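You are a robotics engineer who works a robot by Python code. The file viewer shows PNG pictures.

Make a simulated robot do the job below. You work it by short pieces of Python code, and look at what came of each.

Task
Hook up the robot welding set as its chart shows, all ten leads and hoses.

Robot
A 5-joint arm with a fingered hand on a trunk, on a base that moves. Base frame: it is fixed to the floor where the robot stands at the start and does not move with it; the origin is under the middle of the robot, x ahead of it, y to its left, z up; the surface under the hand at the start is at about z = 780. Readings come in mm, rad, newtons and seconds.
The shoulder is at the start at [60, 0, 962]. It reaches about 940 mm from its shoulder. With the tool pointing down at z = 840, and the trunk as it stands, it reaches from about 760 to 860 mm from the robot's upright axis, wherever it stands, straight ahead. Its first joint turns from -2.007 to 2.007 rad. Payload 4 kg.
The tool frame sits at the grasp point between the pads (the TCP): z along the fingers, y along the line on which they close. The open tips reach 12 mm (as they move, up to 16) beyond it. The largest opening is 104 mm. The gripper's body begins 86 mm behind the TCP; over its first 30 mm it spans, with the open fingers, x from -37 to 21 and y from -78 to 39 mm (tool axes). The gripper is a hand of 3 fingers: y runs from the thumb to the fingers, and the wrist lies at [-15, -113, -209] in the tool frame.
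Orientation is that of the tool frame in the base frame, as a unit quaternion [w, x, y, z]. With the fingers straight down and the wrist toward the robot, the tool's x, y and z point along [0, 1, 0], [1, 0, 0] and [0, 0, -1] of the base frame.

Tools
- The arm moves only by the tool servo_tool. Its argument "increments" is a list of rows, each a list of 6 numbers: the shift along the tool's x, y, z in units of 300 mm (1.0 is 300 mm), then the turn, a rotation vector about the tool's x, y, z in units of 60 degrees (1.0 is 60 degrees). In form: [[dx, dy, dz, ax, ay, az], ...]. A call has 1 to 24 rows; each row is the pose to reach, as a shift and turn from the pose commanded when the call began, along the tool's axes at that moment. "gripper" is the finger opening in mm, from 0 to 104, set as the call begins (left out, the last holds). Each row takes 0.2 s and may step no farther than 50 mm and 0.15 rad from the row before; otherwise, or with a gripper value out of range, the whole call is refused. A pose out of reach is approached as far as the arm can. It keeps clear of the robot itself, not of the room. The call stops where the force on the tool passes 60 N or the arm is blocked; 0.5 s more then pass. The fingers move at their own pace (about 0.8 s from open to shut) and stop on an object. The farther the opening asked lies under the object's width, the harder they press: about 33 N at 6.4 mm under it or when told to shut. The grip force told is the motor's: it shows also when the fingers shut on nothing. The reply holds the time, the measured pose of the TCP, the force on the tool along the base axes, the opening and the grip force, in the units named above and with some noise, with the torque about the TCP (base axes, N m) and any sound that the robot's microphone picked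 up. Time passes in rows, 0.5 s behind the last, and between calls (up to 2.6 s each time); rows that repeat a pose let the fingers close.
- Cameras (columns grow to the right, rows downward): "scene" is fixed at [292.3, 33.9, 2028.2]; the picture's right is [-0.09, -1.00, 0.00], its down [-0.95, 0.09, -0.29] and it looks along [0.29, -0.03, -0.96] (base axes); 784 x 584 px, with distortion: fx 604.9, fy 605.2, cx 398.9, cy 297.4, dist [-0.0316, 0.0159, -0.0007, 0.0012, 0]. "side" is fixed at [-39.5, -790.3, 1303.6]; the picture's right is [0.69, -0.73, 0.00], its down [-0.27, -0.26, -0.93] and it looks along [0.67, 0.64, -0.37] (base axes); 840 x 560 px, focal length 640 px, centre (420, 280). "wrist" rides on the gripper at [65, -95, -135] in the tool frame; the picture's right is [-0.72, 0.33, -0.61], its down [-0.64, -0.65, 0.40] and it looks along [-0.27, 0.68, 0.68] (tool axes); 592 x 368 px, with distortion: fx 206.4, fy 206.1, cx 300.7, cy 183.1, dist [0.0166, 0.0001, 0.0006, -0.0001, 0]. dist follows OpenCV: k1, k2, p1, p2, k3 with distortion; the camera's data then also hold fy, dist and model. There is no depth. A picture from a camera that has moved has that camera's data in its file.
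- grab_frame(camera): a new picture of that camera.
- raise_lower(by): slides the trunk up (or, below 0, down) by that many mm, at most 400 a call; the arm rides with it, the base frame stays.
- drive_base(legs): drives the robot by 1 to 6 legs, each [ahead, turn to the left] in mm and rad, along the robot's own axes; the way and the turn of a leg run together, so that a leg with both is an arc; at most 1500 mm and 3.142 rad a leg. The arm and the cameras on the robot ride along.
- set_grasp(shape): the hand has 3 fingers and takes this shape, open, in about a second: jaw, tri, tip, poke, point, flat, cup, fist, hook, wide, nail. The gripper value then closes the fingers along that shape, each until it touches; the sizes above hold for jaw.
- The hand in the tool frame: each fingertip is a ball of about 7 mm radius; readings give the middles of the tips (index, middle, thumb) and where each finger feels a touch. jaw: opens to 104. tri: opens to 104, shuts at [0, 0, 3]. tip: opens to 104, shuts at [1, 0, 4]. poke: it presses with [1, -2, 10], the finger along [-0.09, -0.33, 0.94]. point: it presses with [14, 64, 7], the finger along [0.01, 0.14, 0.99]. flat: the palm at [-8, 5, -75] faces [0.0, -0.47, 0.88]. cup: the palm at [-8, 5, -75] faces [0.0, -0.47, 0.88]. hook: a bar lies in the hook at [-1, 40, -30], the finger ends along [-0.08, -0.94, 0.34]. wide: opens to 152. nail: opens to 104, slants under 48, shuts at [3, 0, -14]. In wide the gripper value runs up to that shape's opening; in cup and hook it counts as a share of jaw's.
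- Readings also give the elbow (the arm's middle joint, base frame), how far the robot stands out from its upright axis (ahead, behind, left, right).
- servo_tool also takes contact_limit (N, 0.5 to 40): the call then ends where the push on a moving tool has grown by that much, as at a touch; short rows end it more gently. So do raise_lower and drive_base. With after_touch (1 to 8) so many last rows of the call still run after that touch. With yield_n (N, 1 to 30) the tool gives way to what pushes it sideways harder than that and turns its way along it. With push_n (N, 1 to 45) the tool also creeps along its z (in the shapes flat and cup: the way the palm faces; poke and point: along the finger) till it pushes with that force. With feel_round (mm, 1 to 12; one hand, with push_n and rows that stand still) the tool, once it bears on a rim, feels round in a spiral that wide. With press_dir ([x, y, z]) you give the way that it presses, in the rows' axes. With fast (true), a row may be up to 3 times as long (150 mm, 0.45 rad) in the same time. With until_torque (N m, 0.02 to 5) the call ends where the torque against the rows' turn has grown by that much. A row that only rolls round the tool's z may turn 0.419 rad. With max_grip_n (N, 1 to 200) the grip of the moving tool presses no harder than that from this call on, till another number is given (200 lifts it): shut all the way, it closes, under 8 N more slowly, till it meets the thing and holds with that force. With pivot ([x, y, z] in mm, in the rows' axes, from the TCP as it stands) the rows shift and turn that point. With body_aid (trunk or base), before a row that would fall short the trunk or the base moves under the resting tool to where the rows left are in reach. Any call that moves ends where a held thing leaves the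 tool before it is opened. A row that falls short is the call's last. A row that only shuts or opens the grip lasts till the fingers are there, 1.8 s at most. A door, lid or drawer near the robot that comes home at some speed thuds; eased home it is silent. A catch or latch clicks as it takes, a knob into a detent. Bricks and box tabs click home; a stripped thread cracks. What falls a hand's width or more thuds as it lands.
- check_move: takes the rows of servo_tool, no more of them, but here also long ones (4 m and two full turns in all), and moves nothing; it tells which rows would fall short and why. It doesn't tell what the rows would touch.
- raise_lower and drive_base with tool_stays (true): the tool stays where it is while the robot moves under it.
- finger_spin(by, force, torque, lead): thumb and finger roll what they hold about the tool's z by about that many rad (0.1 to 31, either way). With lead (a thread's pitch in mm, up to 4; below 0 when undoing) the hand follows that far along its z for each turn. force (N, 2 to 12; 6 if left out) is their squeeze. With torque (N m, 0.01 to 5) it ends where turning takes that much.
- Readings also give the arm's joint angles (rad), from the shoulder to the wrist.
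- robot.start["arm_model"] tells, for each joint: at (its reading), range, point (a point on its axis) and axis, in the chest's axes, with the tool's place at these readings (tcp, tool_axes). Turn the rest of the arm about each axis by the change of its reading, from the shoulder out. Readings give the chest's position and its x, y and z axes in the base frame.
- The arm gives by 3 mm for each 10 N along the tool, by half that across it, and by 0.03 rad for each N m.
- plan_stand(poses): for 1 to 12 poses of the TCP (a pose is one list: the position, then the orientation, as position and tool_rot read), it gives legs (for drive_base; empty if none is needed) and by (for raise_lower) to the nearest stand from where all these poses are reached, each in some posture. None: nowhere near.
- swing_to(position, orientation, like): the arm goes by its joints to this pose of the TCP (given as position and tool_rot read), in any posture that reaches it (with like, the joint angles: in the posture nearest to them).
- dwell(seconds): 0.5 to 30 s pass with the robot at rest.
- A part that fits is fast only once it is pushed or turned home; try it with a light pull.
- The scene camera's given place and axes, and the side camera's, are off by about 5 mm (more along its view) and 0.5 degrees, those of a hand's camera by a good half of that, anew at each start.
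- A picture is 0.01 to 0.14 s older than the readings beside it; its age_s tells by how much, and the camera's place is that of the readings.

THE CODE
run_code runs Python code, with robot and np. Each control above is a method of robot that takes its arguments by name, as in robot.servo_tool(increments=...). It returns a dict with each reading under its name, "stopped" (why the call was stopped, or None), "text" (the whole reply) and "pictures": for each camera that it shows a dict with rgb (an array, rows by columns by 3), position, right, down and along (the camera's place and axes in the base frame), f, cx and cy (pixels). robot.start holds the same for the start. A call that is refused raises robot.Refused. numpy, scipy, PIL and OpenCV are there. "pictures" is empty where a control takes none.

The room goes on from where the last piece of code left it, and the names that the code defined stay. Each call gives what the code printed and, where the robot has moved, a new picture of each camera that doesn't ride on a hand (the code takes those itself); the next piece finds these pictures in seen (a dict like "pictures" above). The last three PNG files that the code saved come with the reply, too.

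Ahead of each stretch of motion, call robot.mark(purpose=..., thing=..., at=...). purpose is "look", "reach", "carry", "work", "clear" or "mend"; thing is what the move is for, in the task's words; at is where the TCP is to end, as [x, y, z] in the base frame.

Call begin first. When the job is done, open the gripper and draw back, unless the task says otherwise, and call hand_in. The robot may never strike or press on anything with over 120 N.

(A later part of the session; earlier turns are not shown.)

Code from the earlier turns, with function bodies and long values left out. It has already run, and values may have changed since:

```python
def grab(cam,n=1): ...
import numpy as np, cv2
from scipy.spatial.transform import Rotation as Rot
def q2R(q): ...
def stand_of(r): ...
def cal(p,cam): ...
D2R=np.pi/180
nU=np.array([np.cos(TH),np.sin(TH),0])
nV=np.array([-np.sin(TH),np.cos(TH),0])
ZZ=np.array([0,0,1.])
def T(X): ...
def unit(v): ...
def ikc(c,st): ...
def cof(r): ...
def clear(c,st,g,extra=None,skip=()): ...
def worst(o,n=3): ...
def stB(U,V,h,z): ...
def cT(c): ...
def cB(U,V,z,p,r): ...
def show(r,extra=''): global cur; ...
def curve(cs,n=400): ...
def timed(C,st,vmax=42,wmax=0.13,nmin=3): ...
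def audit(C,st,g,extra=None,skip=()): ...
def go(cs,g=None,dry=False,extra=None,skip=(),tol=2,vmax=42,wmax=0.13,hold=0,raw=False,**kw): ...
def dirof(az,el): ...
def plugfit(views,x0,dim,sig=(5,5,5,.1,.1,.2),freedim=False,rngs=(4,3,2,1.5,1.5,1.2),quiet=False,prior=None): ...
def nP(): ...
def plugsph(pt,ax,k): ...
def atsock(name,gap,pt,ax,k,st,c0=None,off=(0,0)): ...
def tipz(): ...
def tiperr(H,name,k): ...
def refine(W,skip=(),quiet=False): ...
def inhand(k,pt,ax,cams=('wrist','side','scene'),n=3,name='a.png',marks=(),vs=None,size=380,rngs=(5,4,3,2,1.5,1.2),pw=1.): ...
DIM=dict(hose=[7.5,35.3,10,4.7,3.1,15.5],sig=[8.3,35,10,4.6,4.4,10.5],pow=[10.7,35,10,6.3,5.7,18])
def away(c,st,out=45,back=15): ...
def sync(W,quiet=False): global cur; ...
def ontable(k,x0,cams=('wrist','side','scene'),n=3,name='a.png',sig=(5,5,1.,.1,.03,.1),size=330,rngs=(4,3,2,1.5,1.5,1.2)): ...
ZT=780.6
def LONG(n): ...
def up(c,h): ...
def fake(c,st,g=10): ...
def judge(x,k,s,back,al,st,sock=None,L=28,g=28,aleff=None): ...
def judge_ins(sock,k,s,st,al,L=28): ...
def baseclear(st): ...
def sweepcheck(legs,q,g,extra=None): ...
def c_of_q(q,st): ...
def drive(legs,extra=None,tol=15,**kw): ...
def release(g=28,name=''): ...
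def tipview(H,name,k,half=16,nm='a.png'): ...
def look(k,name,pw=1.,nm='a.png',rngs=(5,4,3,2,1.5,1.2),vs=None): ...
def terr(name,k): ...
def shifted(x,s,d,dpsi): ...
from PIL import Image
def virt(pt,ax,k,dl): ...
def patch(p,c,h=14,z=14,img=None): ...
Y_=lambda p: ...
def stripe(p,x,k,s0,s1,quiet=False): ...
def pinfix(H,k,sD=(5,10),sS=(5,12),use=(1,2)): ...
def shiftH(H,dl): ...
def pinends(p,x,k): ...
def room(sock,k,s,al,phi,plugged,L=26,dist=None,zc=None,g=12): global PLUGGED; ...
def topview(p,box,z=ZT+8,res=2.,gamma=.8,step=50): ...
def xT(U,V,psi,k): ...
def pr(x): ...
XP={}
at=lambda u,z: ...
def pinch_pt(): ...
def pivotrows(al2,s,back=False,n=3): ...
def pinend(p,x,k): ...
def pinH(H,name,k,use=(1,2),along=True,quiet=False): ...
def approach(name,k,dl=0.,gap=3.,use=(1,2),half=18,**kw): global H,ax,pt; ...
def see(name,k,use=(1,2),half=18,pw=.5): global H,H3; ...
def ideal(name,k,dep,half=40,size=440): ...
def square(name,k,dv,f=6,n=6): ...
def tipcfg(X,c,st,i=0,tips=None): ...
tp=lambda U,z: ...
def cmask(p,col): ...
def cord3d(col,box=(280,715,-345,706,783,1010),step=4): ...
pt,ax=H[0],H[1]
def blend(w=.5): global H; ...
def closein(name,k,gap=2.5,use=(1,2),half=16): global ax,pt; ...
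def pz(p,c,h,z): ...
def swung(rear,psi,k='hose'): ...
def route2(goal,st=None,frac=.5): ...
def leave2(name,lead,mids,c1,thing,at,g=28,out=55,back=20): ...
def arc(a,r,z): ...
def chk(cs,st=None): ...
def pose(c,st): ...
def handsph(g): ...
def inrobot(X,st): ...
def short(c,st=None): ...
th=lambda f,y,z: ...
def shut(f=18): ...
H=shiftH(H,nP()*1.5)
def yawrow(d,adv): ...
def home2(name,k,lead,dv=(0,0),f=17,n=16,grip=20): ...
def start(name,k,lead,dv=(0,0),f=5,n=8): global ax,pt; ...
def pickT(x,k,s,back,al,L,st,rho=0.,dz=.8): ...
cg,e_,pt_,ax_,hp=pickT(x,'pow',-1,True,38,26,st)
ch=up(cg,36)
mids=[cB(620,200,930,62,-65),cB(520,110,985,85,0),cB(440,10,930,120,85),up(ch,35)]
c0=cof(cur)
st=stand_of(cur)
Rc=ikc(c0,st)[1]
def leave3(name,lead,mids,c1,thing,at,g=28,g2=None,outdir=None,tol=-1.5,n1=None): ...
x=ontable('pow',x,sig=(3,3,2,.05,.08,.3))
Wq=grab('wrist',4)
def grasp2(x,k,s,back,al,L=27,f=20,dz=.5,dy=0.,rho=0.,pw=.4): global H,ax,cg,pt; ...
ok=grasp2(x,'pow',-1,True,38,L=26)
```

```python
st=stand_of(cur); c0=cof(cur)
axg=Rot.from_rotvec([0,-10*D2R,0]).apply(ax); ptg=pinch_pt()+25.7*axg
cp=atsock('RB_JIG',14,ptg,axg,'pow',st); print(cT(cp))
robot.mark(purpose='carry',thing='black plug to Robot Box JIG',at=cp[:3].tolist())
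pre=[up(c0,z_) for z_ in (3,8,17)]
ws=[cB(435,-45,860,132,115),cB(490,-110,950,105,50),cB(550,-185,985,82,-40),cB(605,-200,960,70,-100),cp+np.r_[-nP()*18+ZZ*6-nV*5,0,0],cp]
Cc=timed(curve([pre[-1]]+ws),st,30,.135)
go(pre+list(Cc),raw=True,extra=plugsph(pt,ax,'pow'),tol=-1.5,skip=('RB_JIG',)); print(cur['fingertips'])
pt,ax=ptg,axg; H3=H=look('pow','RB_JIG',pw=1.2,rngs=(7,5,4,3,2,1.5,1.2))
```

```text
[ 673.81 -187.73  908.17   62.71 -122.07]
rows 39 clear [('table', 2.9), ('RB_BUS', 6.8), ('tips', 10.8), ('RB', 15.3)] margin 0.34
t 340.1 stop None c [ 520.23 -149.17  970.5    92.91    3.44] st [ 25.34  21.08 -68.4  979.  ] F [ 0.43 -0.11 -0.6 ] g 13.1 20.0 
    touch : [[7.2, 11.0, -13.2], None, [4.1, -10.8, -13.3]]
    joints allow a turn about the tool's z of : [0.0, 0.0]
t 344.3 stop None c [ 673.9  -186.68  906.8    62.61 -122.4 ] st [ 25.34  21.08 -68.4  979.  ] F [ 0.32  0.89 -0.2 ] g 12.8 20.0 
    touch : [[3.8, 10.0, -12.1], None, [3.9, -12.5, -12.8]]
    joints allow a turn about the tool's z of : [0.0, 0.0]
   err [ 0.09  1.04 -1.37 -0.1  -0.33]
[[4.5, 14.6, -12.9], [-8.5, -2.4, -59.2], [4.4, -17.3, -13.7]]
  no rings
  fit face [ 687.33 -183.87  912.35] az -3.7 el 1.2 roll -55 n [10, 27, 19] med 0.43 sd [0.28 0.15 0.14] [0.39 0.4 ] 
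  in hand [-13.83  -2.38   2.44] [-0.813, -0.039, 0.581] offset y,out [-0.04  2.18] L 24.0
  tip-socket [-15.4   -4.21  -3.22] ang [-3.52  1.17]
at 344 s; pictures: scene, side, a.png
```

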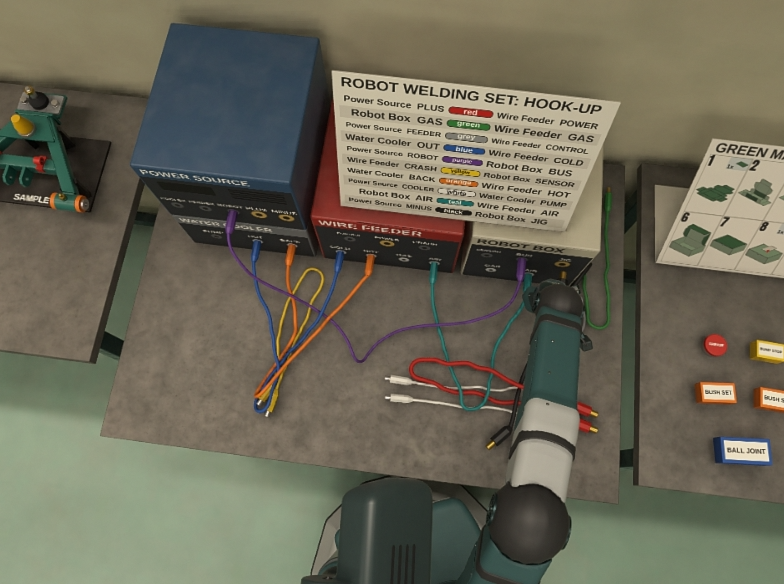

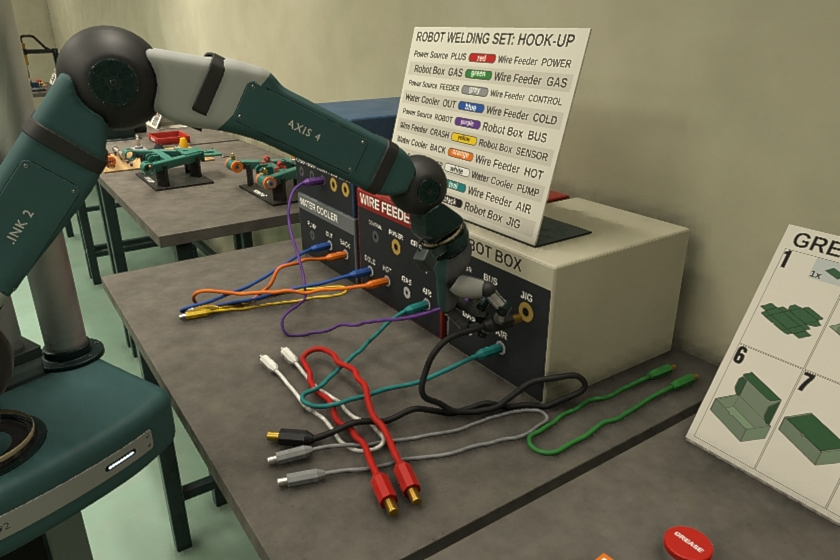

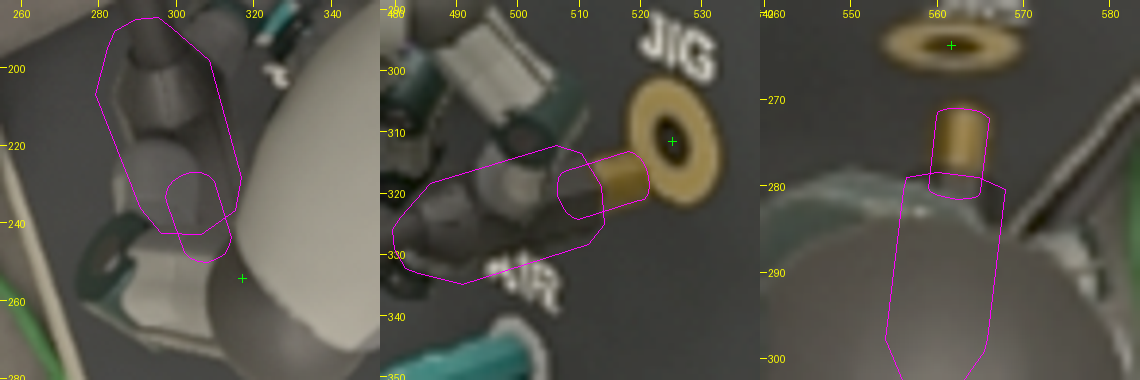

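```python
sync(H[3][0][0],True); H=pinH(H3,'RB_JIG','pow'); blend(.4); st=stand_of(cur)
ci=atsock('RB_JIG',-18.3,H[0],H[1],'pow',st,c0=cof(cur)); print(worst(clear(ci,st,16,skip=('RB_JIG',))[0],3))
approach('RB_JIG','pow',0,gap=3.5,half=20)
```

```text
stripe [ 0.09 -0.37  0.19  0.46  0.71] th -58
  stripe [ 0.1  -0.11  0.03 -0.07 -0.11] th 12
  pin shift [ 0.   -0.02 -0.24]
  pin total shift [-0.03 -0.27  0.69]
  tip-socket [-15.43  -4.48  -2.53] ang [-3.52  1.17]
[('RB_BUS', 4.6), ('RB', 10.2), ('RB_AIR', 45.7)]
rows 4 clear [('RB_BUS', 4.3), ('RB', 32.0), ('RB_AIR', 44.9), ('chart', 86.2)] margin 0.81
t 345.5 stop None c [ 686.62 -183.96  911.3    63.79 -125.43] st [ 25.44  21.1  -68.4  979.  ] F [-0.21 -0.45 -0.7 ] g 12.8 20.3 
    touch : [[4.2, 10.0, -11.8], None, [3.8, -12.2, -12.4]]
    joints allow a turn about the tool's z of : [0.0, 0.0]
   err [0.18 0.   1.06 0.32 0.43]
  no rings
  fit face [ 705.93 -177.68  924.62] az -1.6 el 19.9 roll -45 n [19, 18, 6] med 0.63 sd [0.46 0.29 0.36] [0.68 0.81] 
  in hand [-23.5   -6.31   0.57] [-0.88, -0.305, 0.364] offset y,out [4.61 2.01] L 31.2
  tip-socket [ 2.11  2.76 14.91] ang [-1.38 19.92]
  stripe [ 0.94 -0.75 -1.2  -0.25  1.27] th -48
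  stripe [-3.86 -1.24  4.96  5.08  0.05] th 12
  pin shift [-0.28 -0.85  0.71]
  pin total shift [ 0.26 -5.79 -1.17]
  tip-socket [ 2.39 -3.03 13.74] ang [-1.38 19.92]
at 345 s; pictures: scene, side, a.png
```

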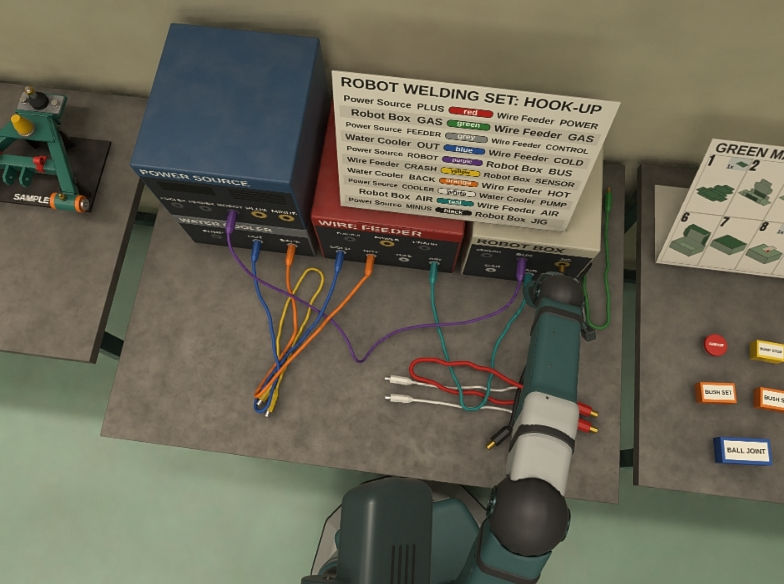

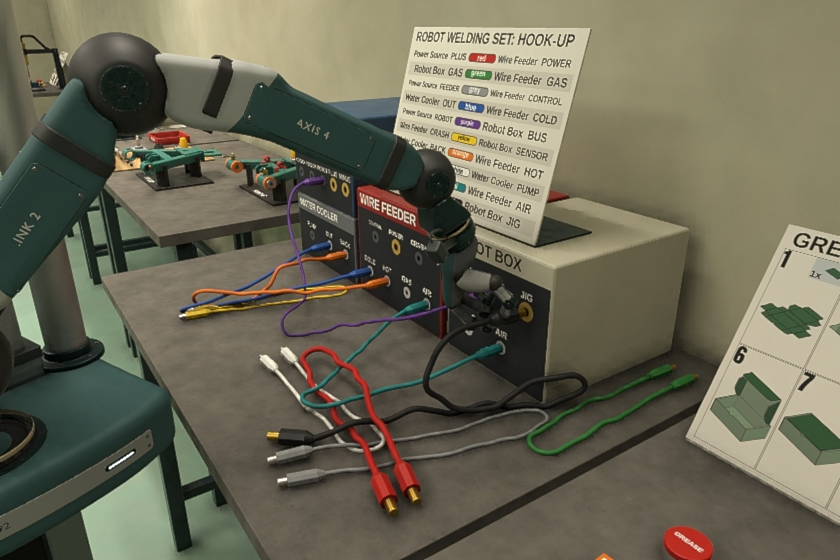

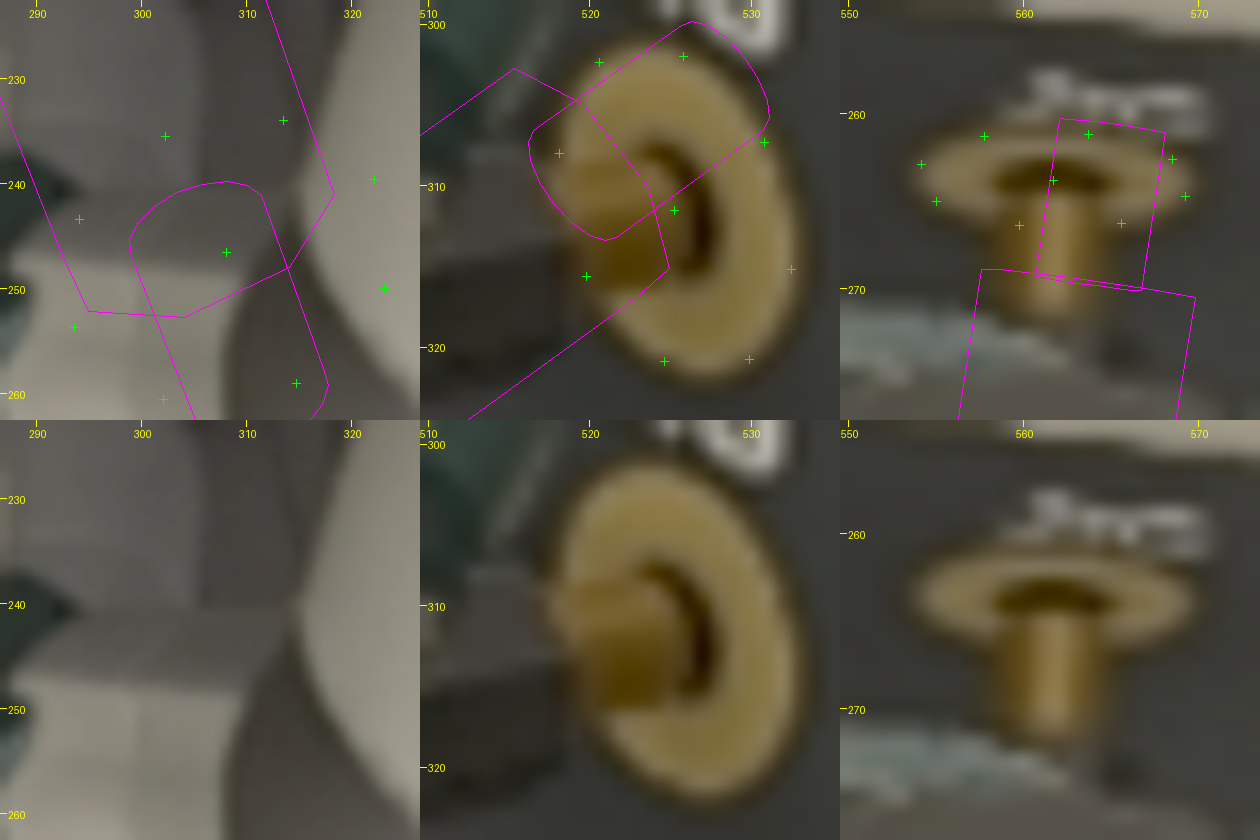

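```python
def Hprior(vs=None,roll=0.):
    if vs is None: vs=[(refine(grab('wrist',4)),'wrist'),(grab('side',6),'side'),(grab('scene',6),'scene')]
    sync(vs[0][0],True); P=np.array(cur['position']); R=q2R(cur['tool_rot']); d=R@ax
    return (pt.copy(),ax.copy(),np.r_[P+R@pt,np.arctan2(d[1],d[0]),np.arcsin(d[2]),roll],vs)
H3=Hprior(H3[3],-.9); tiperr(H3,'RB_JIG','pow')
n_,o_=stripe(cal(*H3[3][2]),H3[2],'pow',8,14); H=shiftH(H3,n_*o_); tiperr(H,'RB_JIG','pow'); tipview(H,'RB_JIG','pow',half=18)
```

```text
tip-socket [-3.76  0.11  1.44] ang [-0.3  -0.18]
  stripe [-0.3  -0.33 -0.37 -0.36 -0.32] th 14
  tip-socket [-3.76  0.44  1.37] ang [-0.3  -0.18]
at 345 s; pictures: a.png
```

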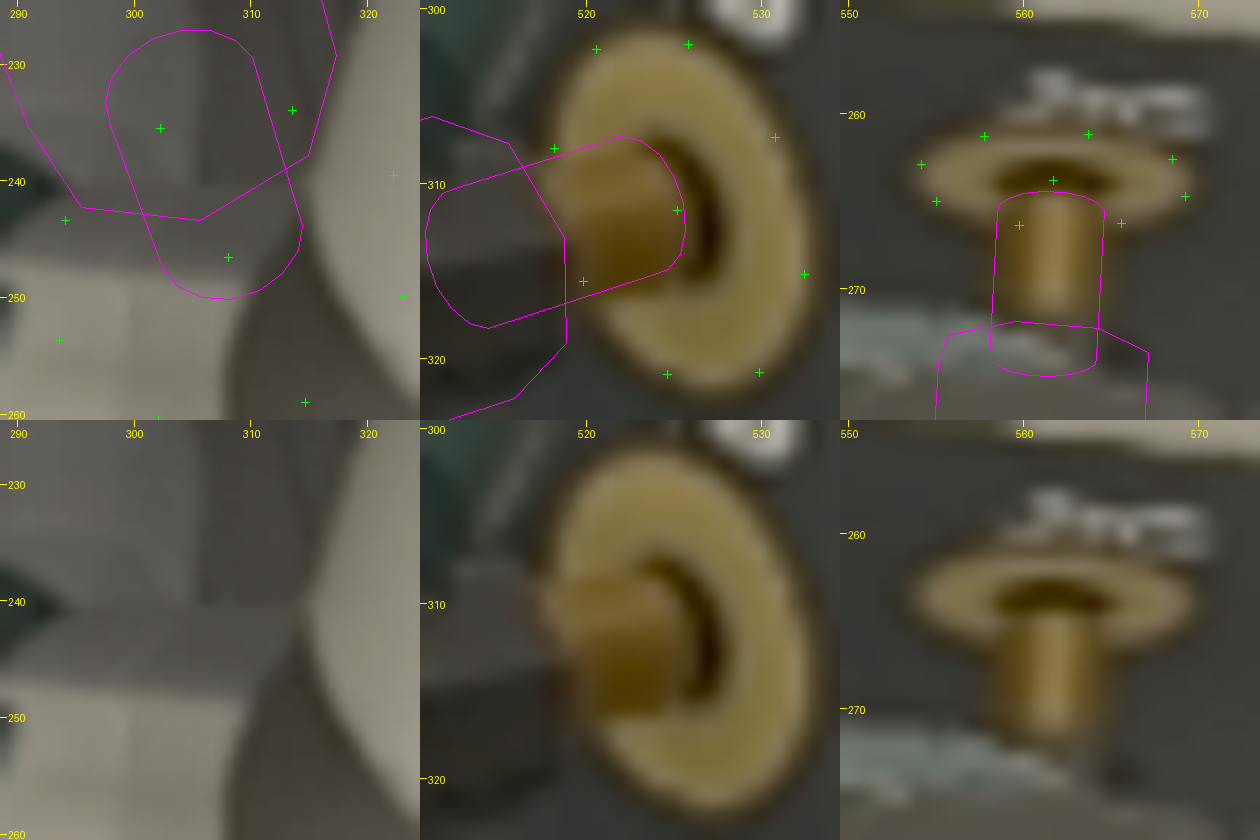

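```python
H=shiftH(H,-1.35*ZZ)
e=start('RB_JIG','pow','black',dv=(-.3,0),n=9,f=5); ideal('RB_JIG','pow',e[0],half=46)
```

```text
t 347.6 stop None c [ 694.44 -185.15  912.1    63.66 -125.46] st [ 25.03  21.12 -68.4  979.  ] F [-3.69  0.03 -0.7 ] g 12.9 19.7 
    touch : [[4.8, 10.4, -12.0], None, [3.8, -12.5, -13.6]]
    joints allow a turn about the tool's z of : [0.0, 0.0]
from [-3.76  0.44  0.02] to [ 5.78 -0.65 -1.59] F -3.7
  no rings
at 348 s; pictures: scene, side, a.png
```

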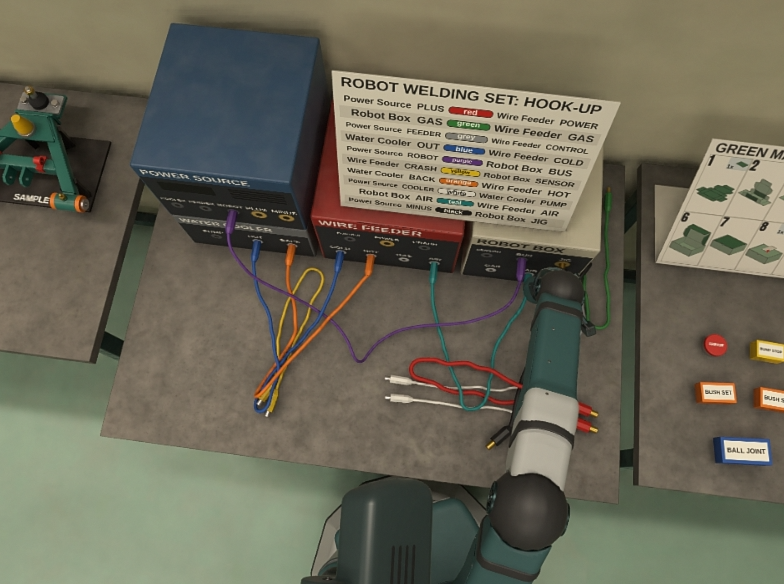

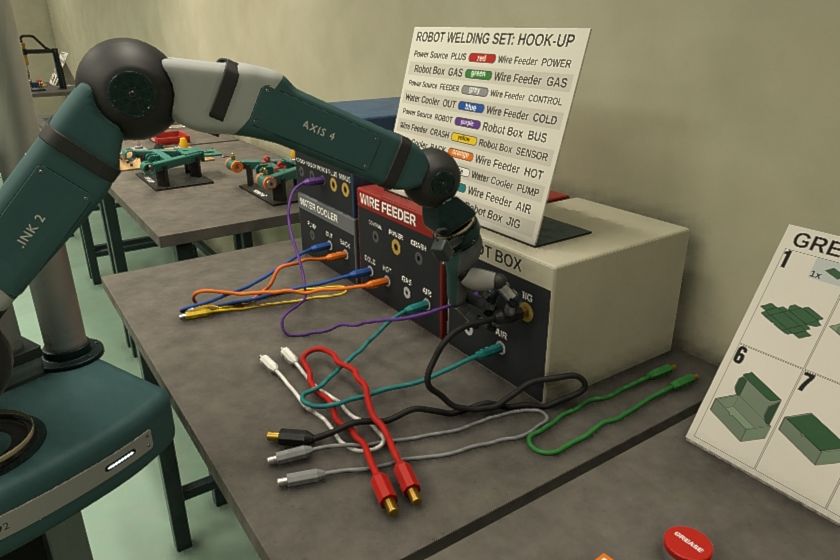

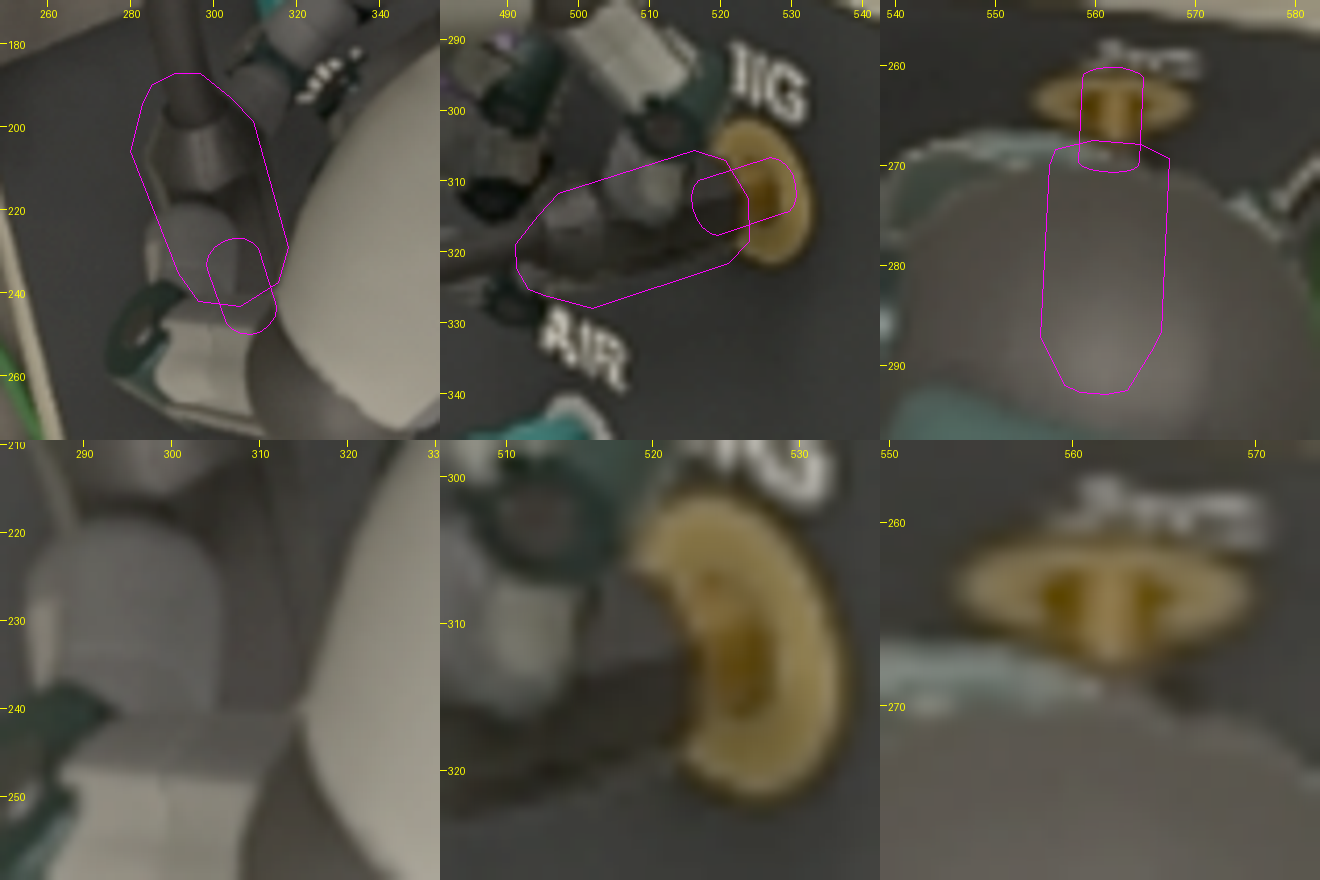

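```python
ok=home2('RB_JIG','pow','black',dv=(0,0),n=17,f=18,grip=24); print(ok); ideal('RB_JIG','pow',18.3,half=46)
```

```text
t 351.3 stop None c [ 705.35 -184.03  911.6    63.73 -125.69] st [ 23.3   20.13 -68.4  978.9 ] F [-16.32  -3.09  -0.7 ] g 14.5 23.4 
    mean force : [-14.82, 1.02, -2.87]
    touch : [[6.7, 10.6, -11.2], None, [5.8, -10.9, -11.4]]
    joints allow a turn about the tool's z of : [0.0, 0.0]
depth [15.42  0.44 -0.19] [[7.0, 14.0, -12.5], [-8.5, -2.4, -59.2], [7.1, -16.3, -15.2]]
False
  no rings
at 351 s; pictures: scene, side, a.png
```

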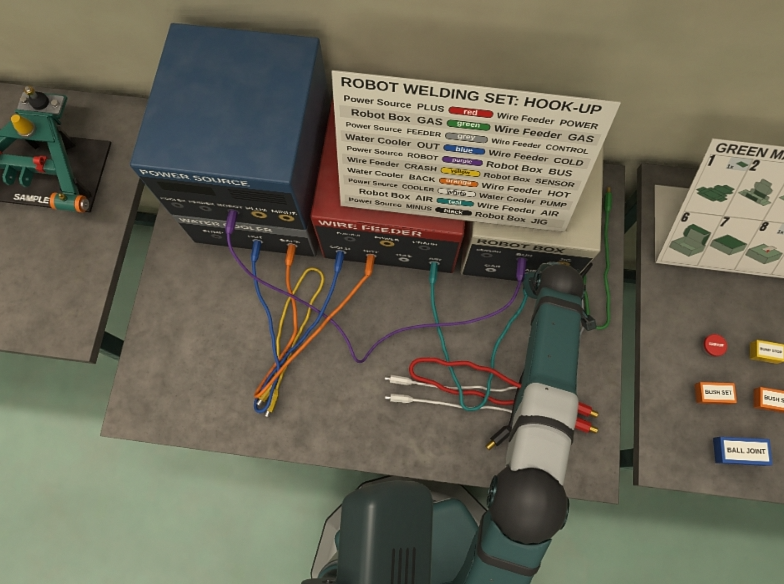

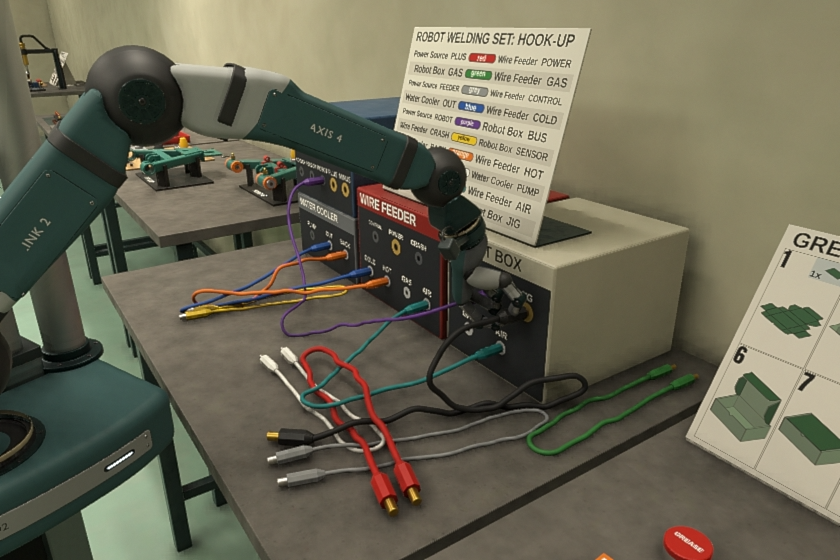

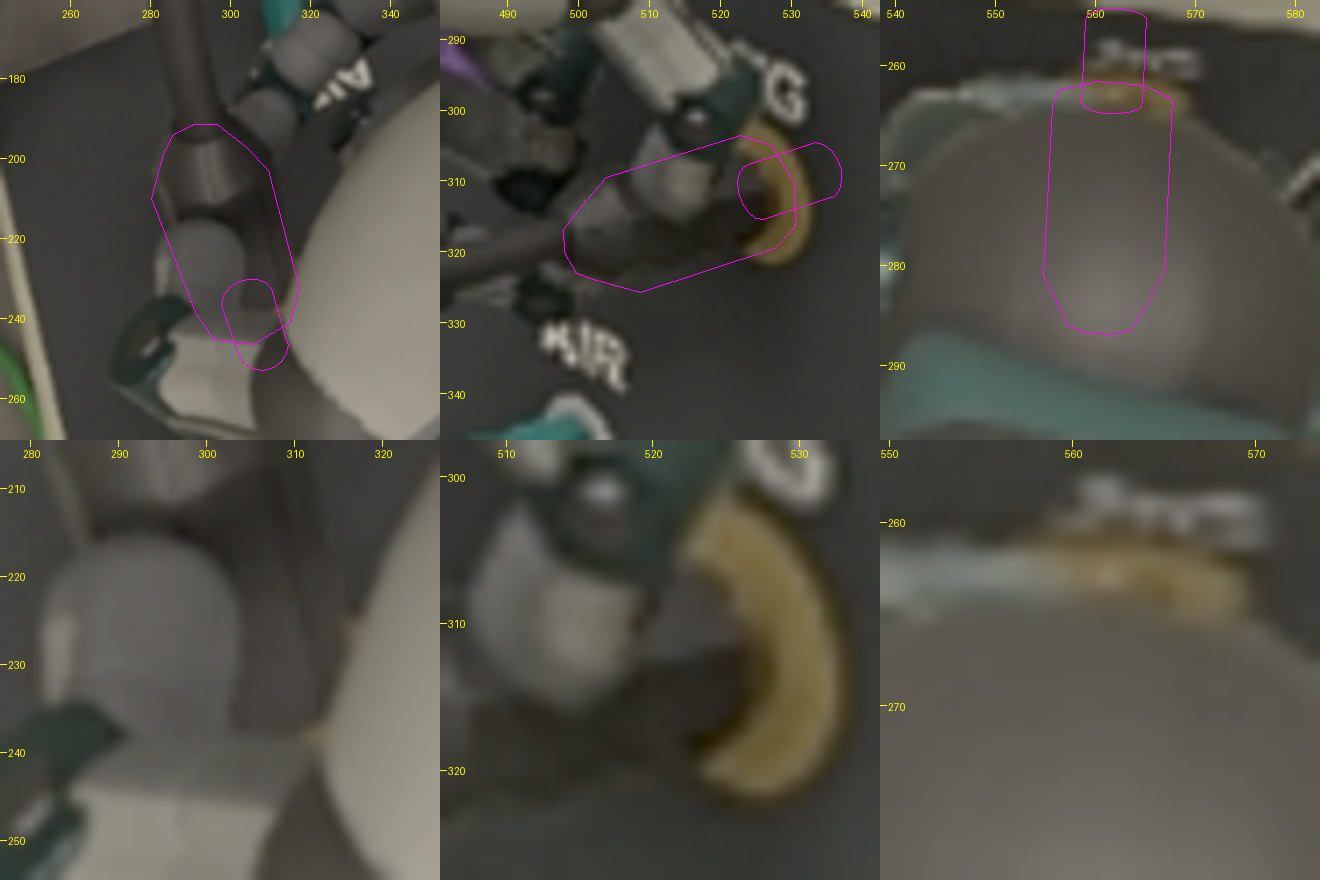

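```python
ok=home2('RB_JIG','pow','black',dv=(0,0),n=11,f=25,grip=33); print(ok); ideal('RB_JIG','pow',18.3,half=46)
```

```text
t 353.7 stop None c [ 711.28 -185.01  909.3    64.06 -126.01] st [ 22.98  20.17 -68.4  978.9 ] F [-24.56  -2.81  -4.5 ] g 14.3 32.9 
    mean force : [-20.47, 2.28, -3.86]
    touch : [[2.6, 10.3, -8.8], None, [6.0, -11.6, -10.5]]
    joints allow a turn about the tool's z of : [0.0, 0.0]
    heard : snap
depth [21.36 -0.36 -2.65] [[2.7, 13.4, -13.8], [-8.5, -2.4, -59.2], [8.1, -15.5, -15.4]]
True
  no rings
at 354 s; pictures: scene, side, a.png
```

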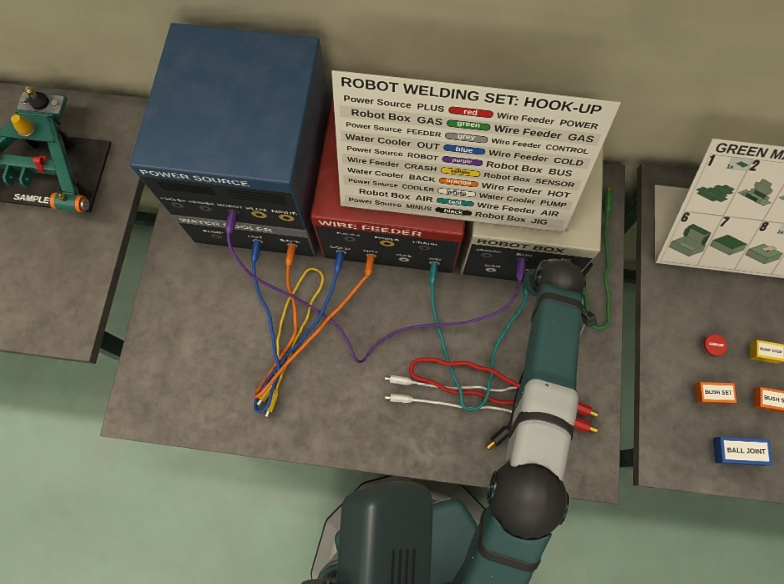

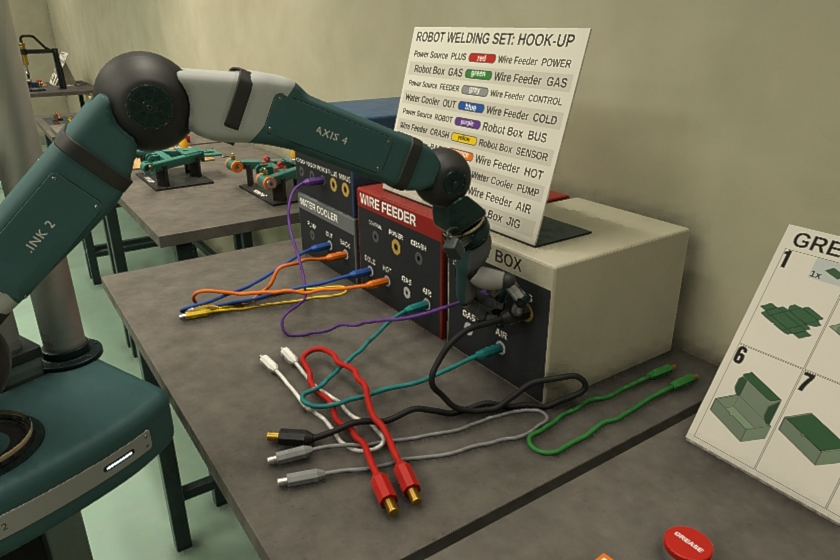

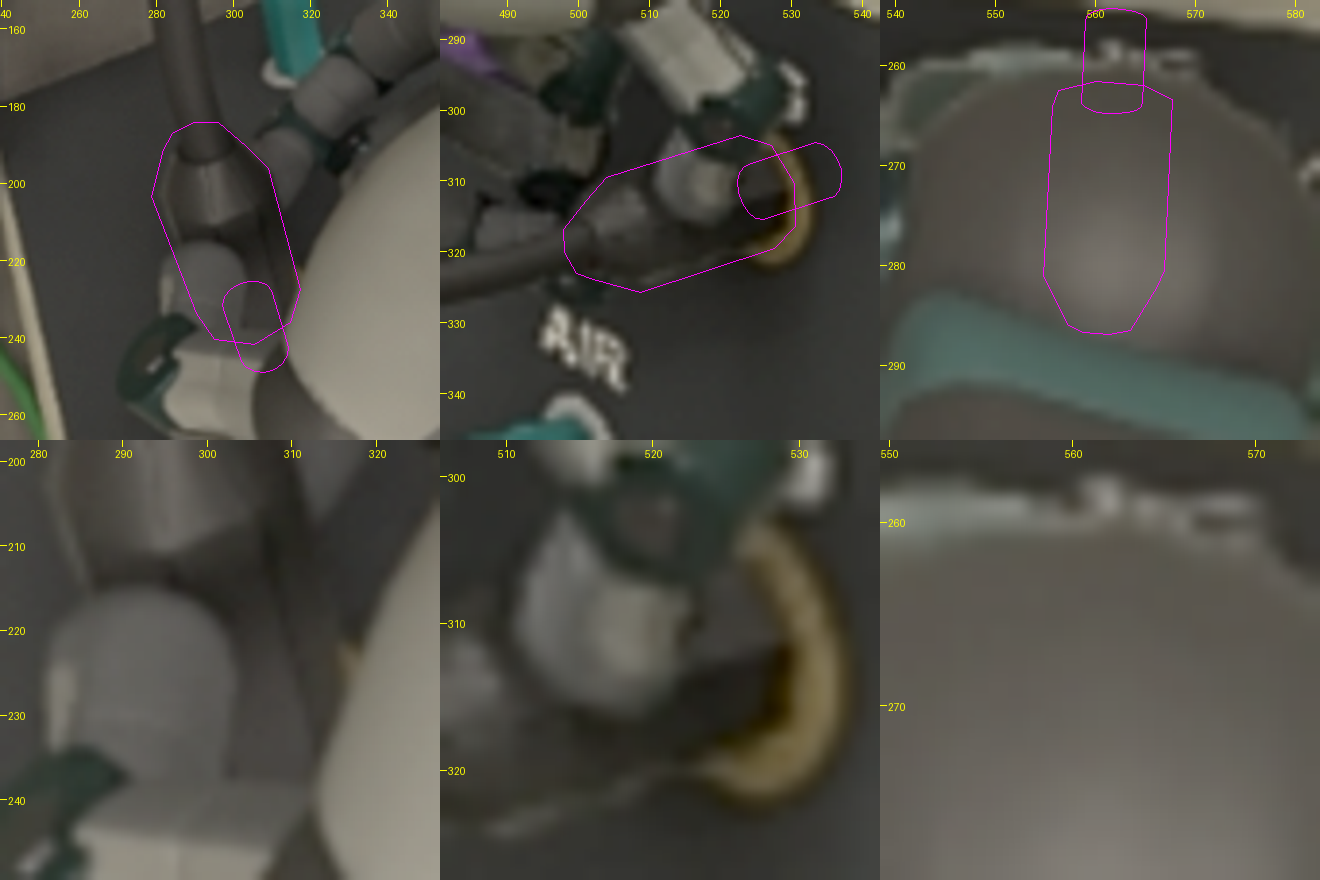

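```python
c0=cof(cur); st=stand_of(cur)
for nm_,dv_ in (('away',None),('up',ZZ*.8-nP()*.6),('up-right',ZZ*.7-nP()*.65-nV*.2)):
    cs_=[away(c0,st,o_,o_*.25) if dv_ is None else c0+np.r_[dv_*o_,0,0] for o_ in (0,6,12,18,25,35,45)]
    print(nm_,[round(float(clear(c_,st,27)[0]['RB_BUS']),1) for c_ in cs_],[round(float(clear(c_,st,27)[0]['RB_JIG']),1) for c_ in cs_])
Sc=cal(grab('scene',6),'scene'); Dc=cal(grab('side',6),'side')
XP['red1']=ontable('pow',XP['red1'],cams=('side',),sig=(3,3,1,.05,.1,.3),name='a.png'); print(pr(XP['red1']))
xr=xT(482,-283,-95,'pow')
for g_ in ((-15,-380,-75),(-20,-420,-72)):
    goal=stB(*g_,1060); print(baseclear(goal)); cg=judge(xr,'pow',1,True,30,goal,L=29,g=35)
judge_ins('PS_PLUS','pow',1,stB(10,400,-80,1060),30,L=29); judge_ins('PS_PLUS','pow',1,stB(30,330,-80,1060),30,L=29);judge_ins('PS_PLUS','pow',1,stB(30,330,-80,1060),15,L=29)
print(route2(stB(-20,-400,-75,1060)))
```

```text
away [5.1, 4.4, 4.6, 1.4, -1.4, -5.6, -3.3] [3.6, 5.7, 9.1, 13.3, 18.9, 27.3, 36.1]
up [5.1, 7.9, 11.2, 13.6, 15.8, 17.6, 21.7] [3.6, 3.8, 2.0, 1.4, 2.3, 6.1, 11.8]
up-right [5.1, 8.4, 12.0, 15.7, 19.3, 23.1, 27.8] [3.6, 3.1, 0.1, -2.1, -3.1, -1.4, 3.2]
  fit face [ 455.63 -279.55  792.52] az -104.6 el -8.8 roll -18 n [107] med 0.27 sd [0.81 0.81 0.97] [0.21 0.54] 
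[ 455.6 -279.6  792.5 -104.6   -8.8  -17.7]
347.3110997362451
st [ -15. -380.  -75. 1060.] pick mis -4.4 phi 24 reach 682 marg 0.10 [('RB_JIG', 5.5), ('RB_BUS', 29.7)] q7 -136
350.0
st [ -20. -420.  -72. 1060.] pick mis -0.6 phi 28 reach 699 marg -0.11 [('RB_JIG', 13.5), ('RB_BUS', 28.0)] q7 -136
   ins PS_PLUS phi 5 roll 44 reach 586 marg 0.47 [('PS', 17.8), ('PS_ROBOT', 18.7), ('WF', 58.4)] {'side': 5, 'scene': 5}
   ins PS_PLUS phi 11 roll 47 reach 575 marg 0.36 [('PS', 17.8), ('PS_ROBOT', 20.1), ('WF', 58.0)] {'side': 5, 'scene': 5}
   ins PS_PLUS phi 11 roll 40 reach 623 marg 0.37 [('PS', 12.0), ('PS_ROBOT', 17.2), ('WF', 47.4)] {'side': 4, 'scene': 0}
[[217.67542450138237, -0.9000289610387145], [217.67542450138237, 0.7848471825516533]]
at 354 s; pictures: a.png
```

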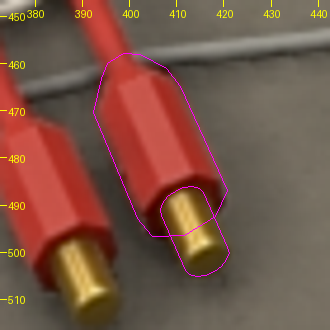

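```python
x=XP['red1']; goal=stB(-14,-325,-76,1060); cg=judge(x,'pow',1,True,22,goal,L=29,g=35); print(cT(cg))
st=stand_of(cur); legs=route2(np.r_[goal[:3],st[3]],frac=.4); print(legs)
chv=cg+np.r_[-nU*45+ZZ*125,0,0]; chv[3]=112*D2R
q_=ikc(chv,goal)[0]; stU=st.copy(); stU[3]=1060; c1=c_of_q(q_,st); print(cT(c1),np.degrees(q_))
cur_=cur; cur=fake(c_of_q(q_,stU),stU) if False else cur
print(sweepcheck(legs,q_,35), short(c1))
```

```text
st [ -14. -325.  -76. 1060.] pick mis 7.5 phi 19 reach 628 marg 0.29 [('RB_JIG', 33.7), ('RB_BUS', 62.8)] q7 -146
[ 462.2  -255.36  776.53  132.23 -146.12]
[[142.80662381306104, -0.8875641622917186], [214.20993571959156, 0.7549290912847143]]
[ 441.22  146.18  820.42  112.   -146.12] [ -97.3    31.6    98.91   71.49 -146.12]
drive [[142.81, -0.89], [214.21, 0.75]] -> [ -14.  -325.   -76.   978.9] legs clear 344 maxU 34 [('table', 38.4), ('tips', 39.2), ('nthings', 83.0)] tcp [[376.0, -362.0, 820.0], [417.0, -255.0, 820.0]]
(np.float64(38.448234927330645), np.float64(344.03633529031146), np.float64(34.27754854444634)) (0.0, False)
at 354 s; pictures: scene, side
```

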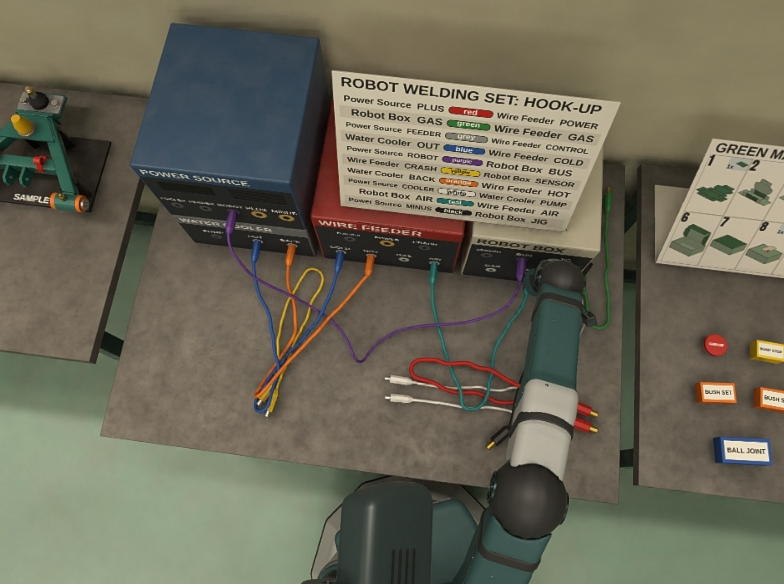

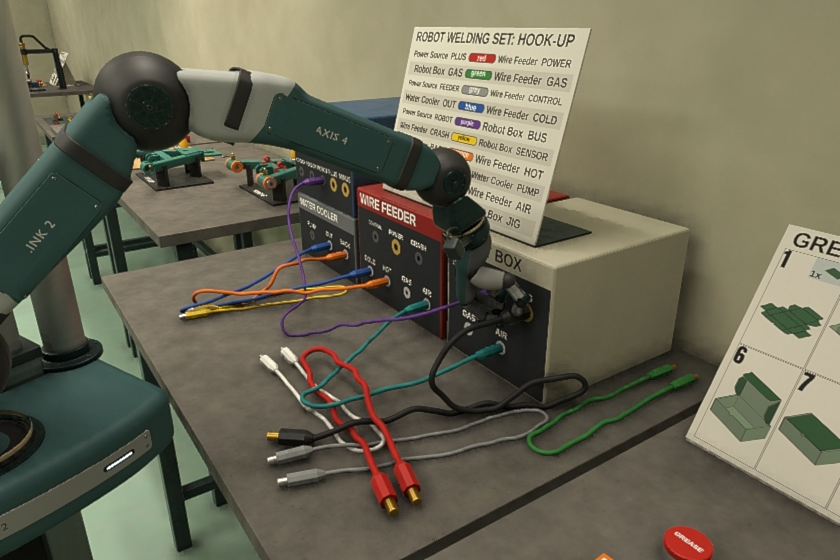

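```python
c1=cB(470,-30,915,105,-140)
leave3('RB_JIG','black',[cB(580,-150,985,78,-130)],c1,'red power plug',cg,g=27,outdir=ZZ*.8-nP()*.6)
show(robot.raise_lower(by=80))
legs=route2(np.r_[goal[:3],stand_of(cur)[3]],frac=.4); drive(legs)
Sc=cal(grab('scene',6),'scene'); topview(Sc,(280,760,-360,220),res=2).save('b.png')
```

```text
t 354.7 stop None c [ 712.53 -183.21  911.2    63.78 -125.62] st [ 25.75  21.58 -68.29 978.6 ] F [ 0.42 -0.52 -0.5 ] g 27.6 0.1 
    joints allow a turn about the tool's z of : [0.0, 0.0]
rows 11 clear [('RB_BUS', 11.4), ('RB', 15.0), ('RB_AIR', 52.8), ('chart', 65.4)] margin 0.56
t 357.4 stop None c [ 470.93  -30.87  914.9   104.81 -140.43] st [ 25.75  21.58 -68.4  978.6 ] F [ 0.26 -0.25  0.5 ] g 27.1 0.1 
    joints allow a turn about the tool's z of : [0.0, 0.0]
   err [ 0.93 -0.87 -0.1  -0.19 -0.43]
t 358.9 stop None c [ 470.19  -31.23  995.    104.81 -140.31] st [  25.02   20.19  -68.4  1056.8 ] F [0.57 1.15 0.1 ] g 27.1 0.0 
drive [[143.02, -0.9], [214.54, 0.77]] -> [ -14.  -325.   -76.  1056.8] legs clear 344 maxU 36 [('nthings', 161.6), ('RB_BUS', 180.6), ('RB_JIG', 189.5)] tcp [[252.0, -498.0, 995.0], [420.0, -435.0, 995.0]]
t 363.9 stop None c [ 423.16 -433.94  995.2   104.74 -140.69] st [ -12.09 -326.18  -75.62 1055.8 ] F [-0.34  0.13 -1.  ] g 27.1 0.1
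at 364 s; pictures: scene, side, b.png
```

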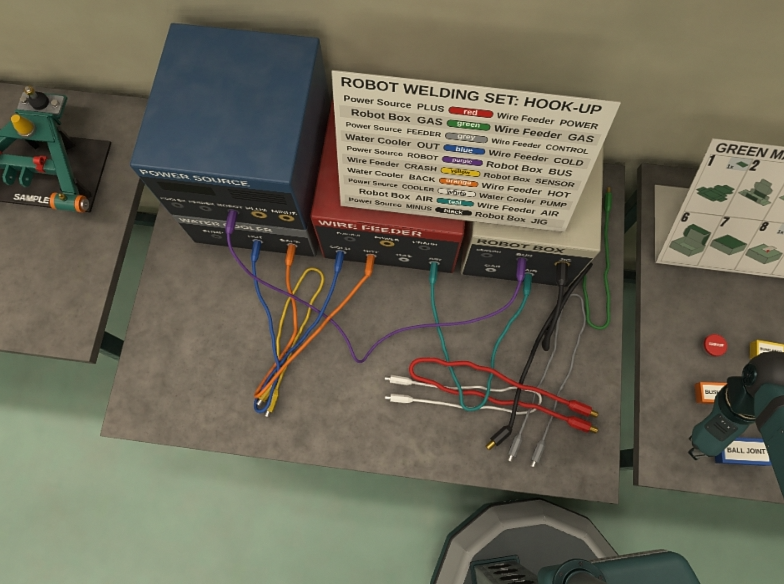

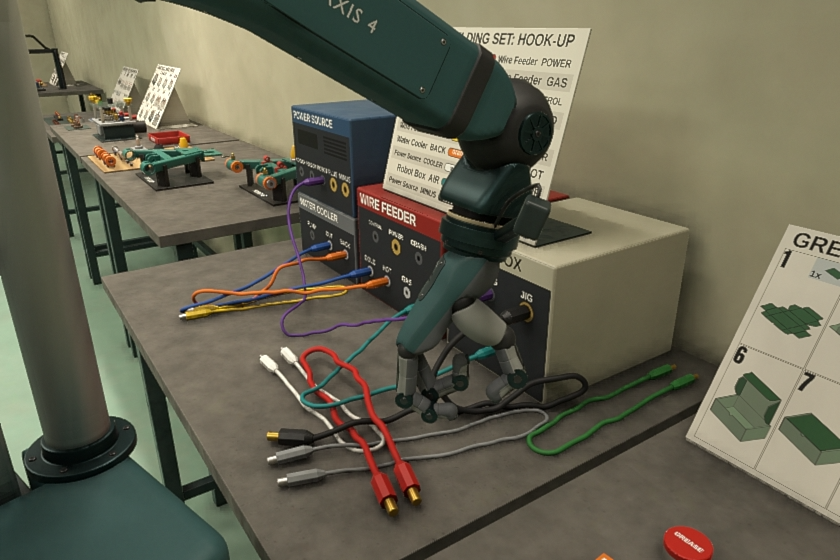

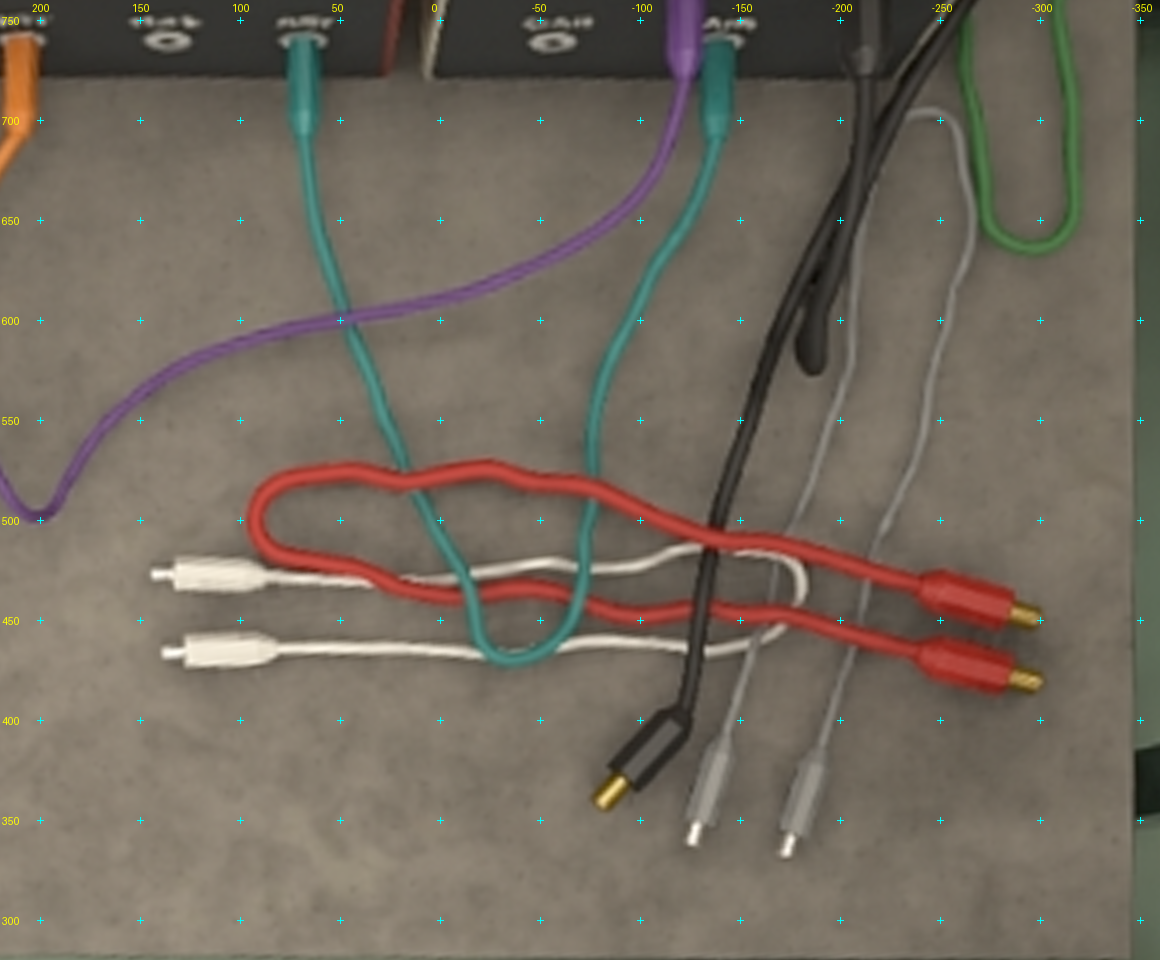

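```python
x=plugfit([(Sc,cur)],XP['red1'],DIM['pow'],sig=(3,3,.5,.05,.02,.3)); x2=plugfit([(Sc,cur)],XP['red2'],DIM['pow'],sig=(3,3,.5,.05,.02,.3))
x=XP['red1'].copy(); st=stand_of(cur); c0=cof(cur)
cg=pickT(x,'pow',1,True,25,29,st)[0]; print(cT(cg),ikc(cg,st)[2])
T80=[[-0.2,47.5,4.4],None,[-0.3,-47.8,2.6]]
gap=(x[:3]-dirof(x[3],0)*41+XP['red2'][:3]-dirof(XP['red2'][3],0)*41)/2; gap[2]=ZT; print(T(gap))
ch=tipcfg(gap+ZZ*55,cg,st,tips=T80); print(cT(ch),ikc(ch,st)[2])
go([up(ch,50)*.7+c0*.3,up(ch,25),ch],g=80,wmax=.14,tol=3)
x=ontable('pow',x,sig=(3,3,1,.05,.08,.3)); x2=ontable('pow',XP['red2'],sig=(3,3,1,.05,.08,.3),name='b.png'); print(pr(x),pr(x2))
Wq=grab('wrist',4); Image.fromarray(Wq['rgb']).resize((1184,736),Image.LANCZOS).save('w.png')
```

```text
fit face [ 455.07 -280.13  792.53] az -103.6 el -9.2 roll -27 n [68] med 0.32 sd [0.15 0.26 0.5 ] [0.38 1.03] 
  fit face [ 422.52 -279.9   793.06] az -102.6 el -9.3 roll -22 n [68] med 0.26 sd [0.13 0.25 0.5 ] [0.36 1.03] 
[ 461.9  -256.05  782.48  133.63 -142.23] 630.9274929138531
[ 448.77 -240.54  780.6 ]
[ 495.84 -247.12  839.67  133.63 -142.23] 660.4382074597075
rows 9 clear [('tips', 48.9), ('RB_JIG', 49.4), ('RB', 54.3), ('table', 56.3)] margin 0.15
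t 366.2 stop None c [ 495.45 -249.69  838.7   133.85 -142.14] st [ -11.92 -326.04  -75.62 1055.8 ] F [-0.02 -1.33  0.1 ] g 79.7 0.1 
    joints allow a turn about the tool's z of : [0.0, 0.0]
   err [-0.39 -2.57 -0.97  0.22  0.09]
  fit face [ 455.63 -280.12  791.96] az -105.1 el -7.5 roll -23 n [122, 105, 35] med 0.55 sd [0.06 0.09 0.09] [0.12 0.25] 
  sync [0.18 0.77 0.18]
  fit face [ 423.33 -280.43  792.61] az -103.9 el -4.2 roll -22 n [69, 107, 68] med 0.65 sd [0.06 0.08 0.09] [0.14 0.26] 
  sync [0. 0. 0.]
[ 455.6 -280.1  792.  -105.1   -7.5  -22.8] [ 423.3 -280.4  792.6 -103.9   -4.2  -22.2]
at 366 s; pictures: scene, side, a.png, b.png, w.png
```

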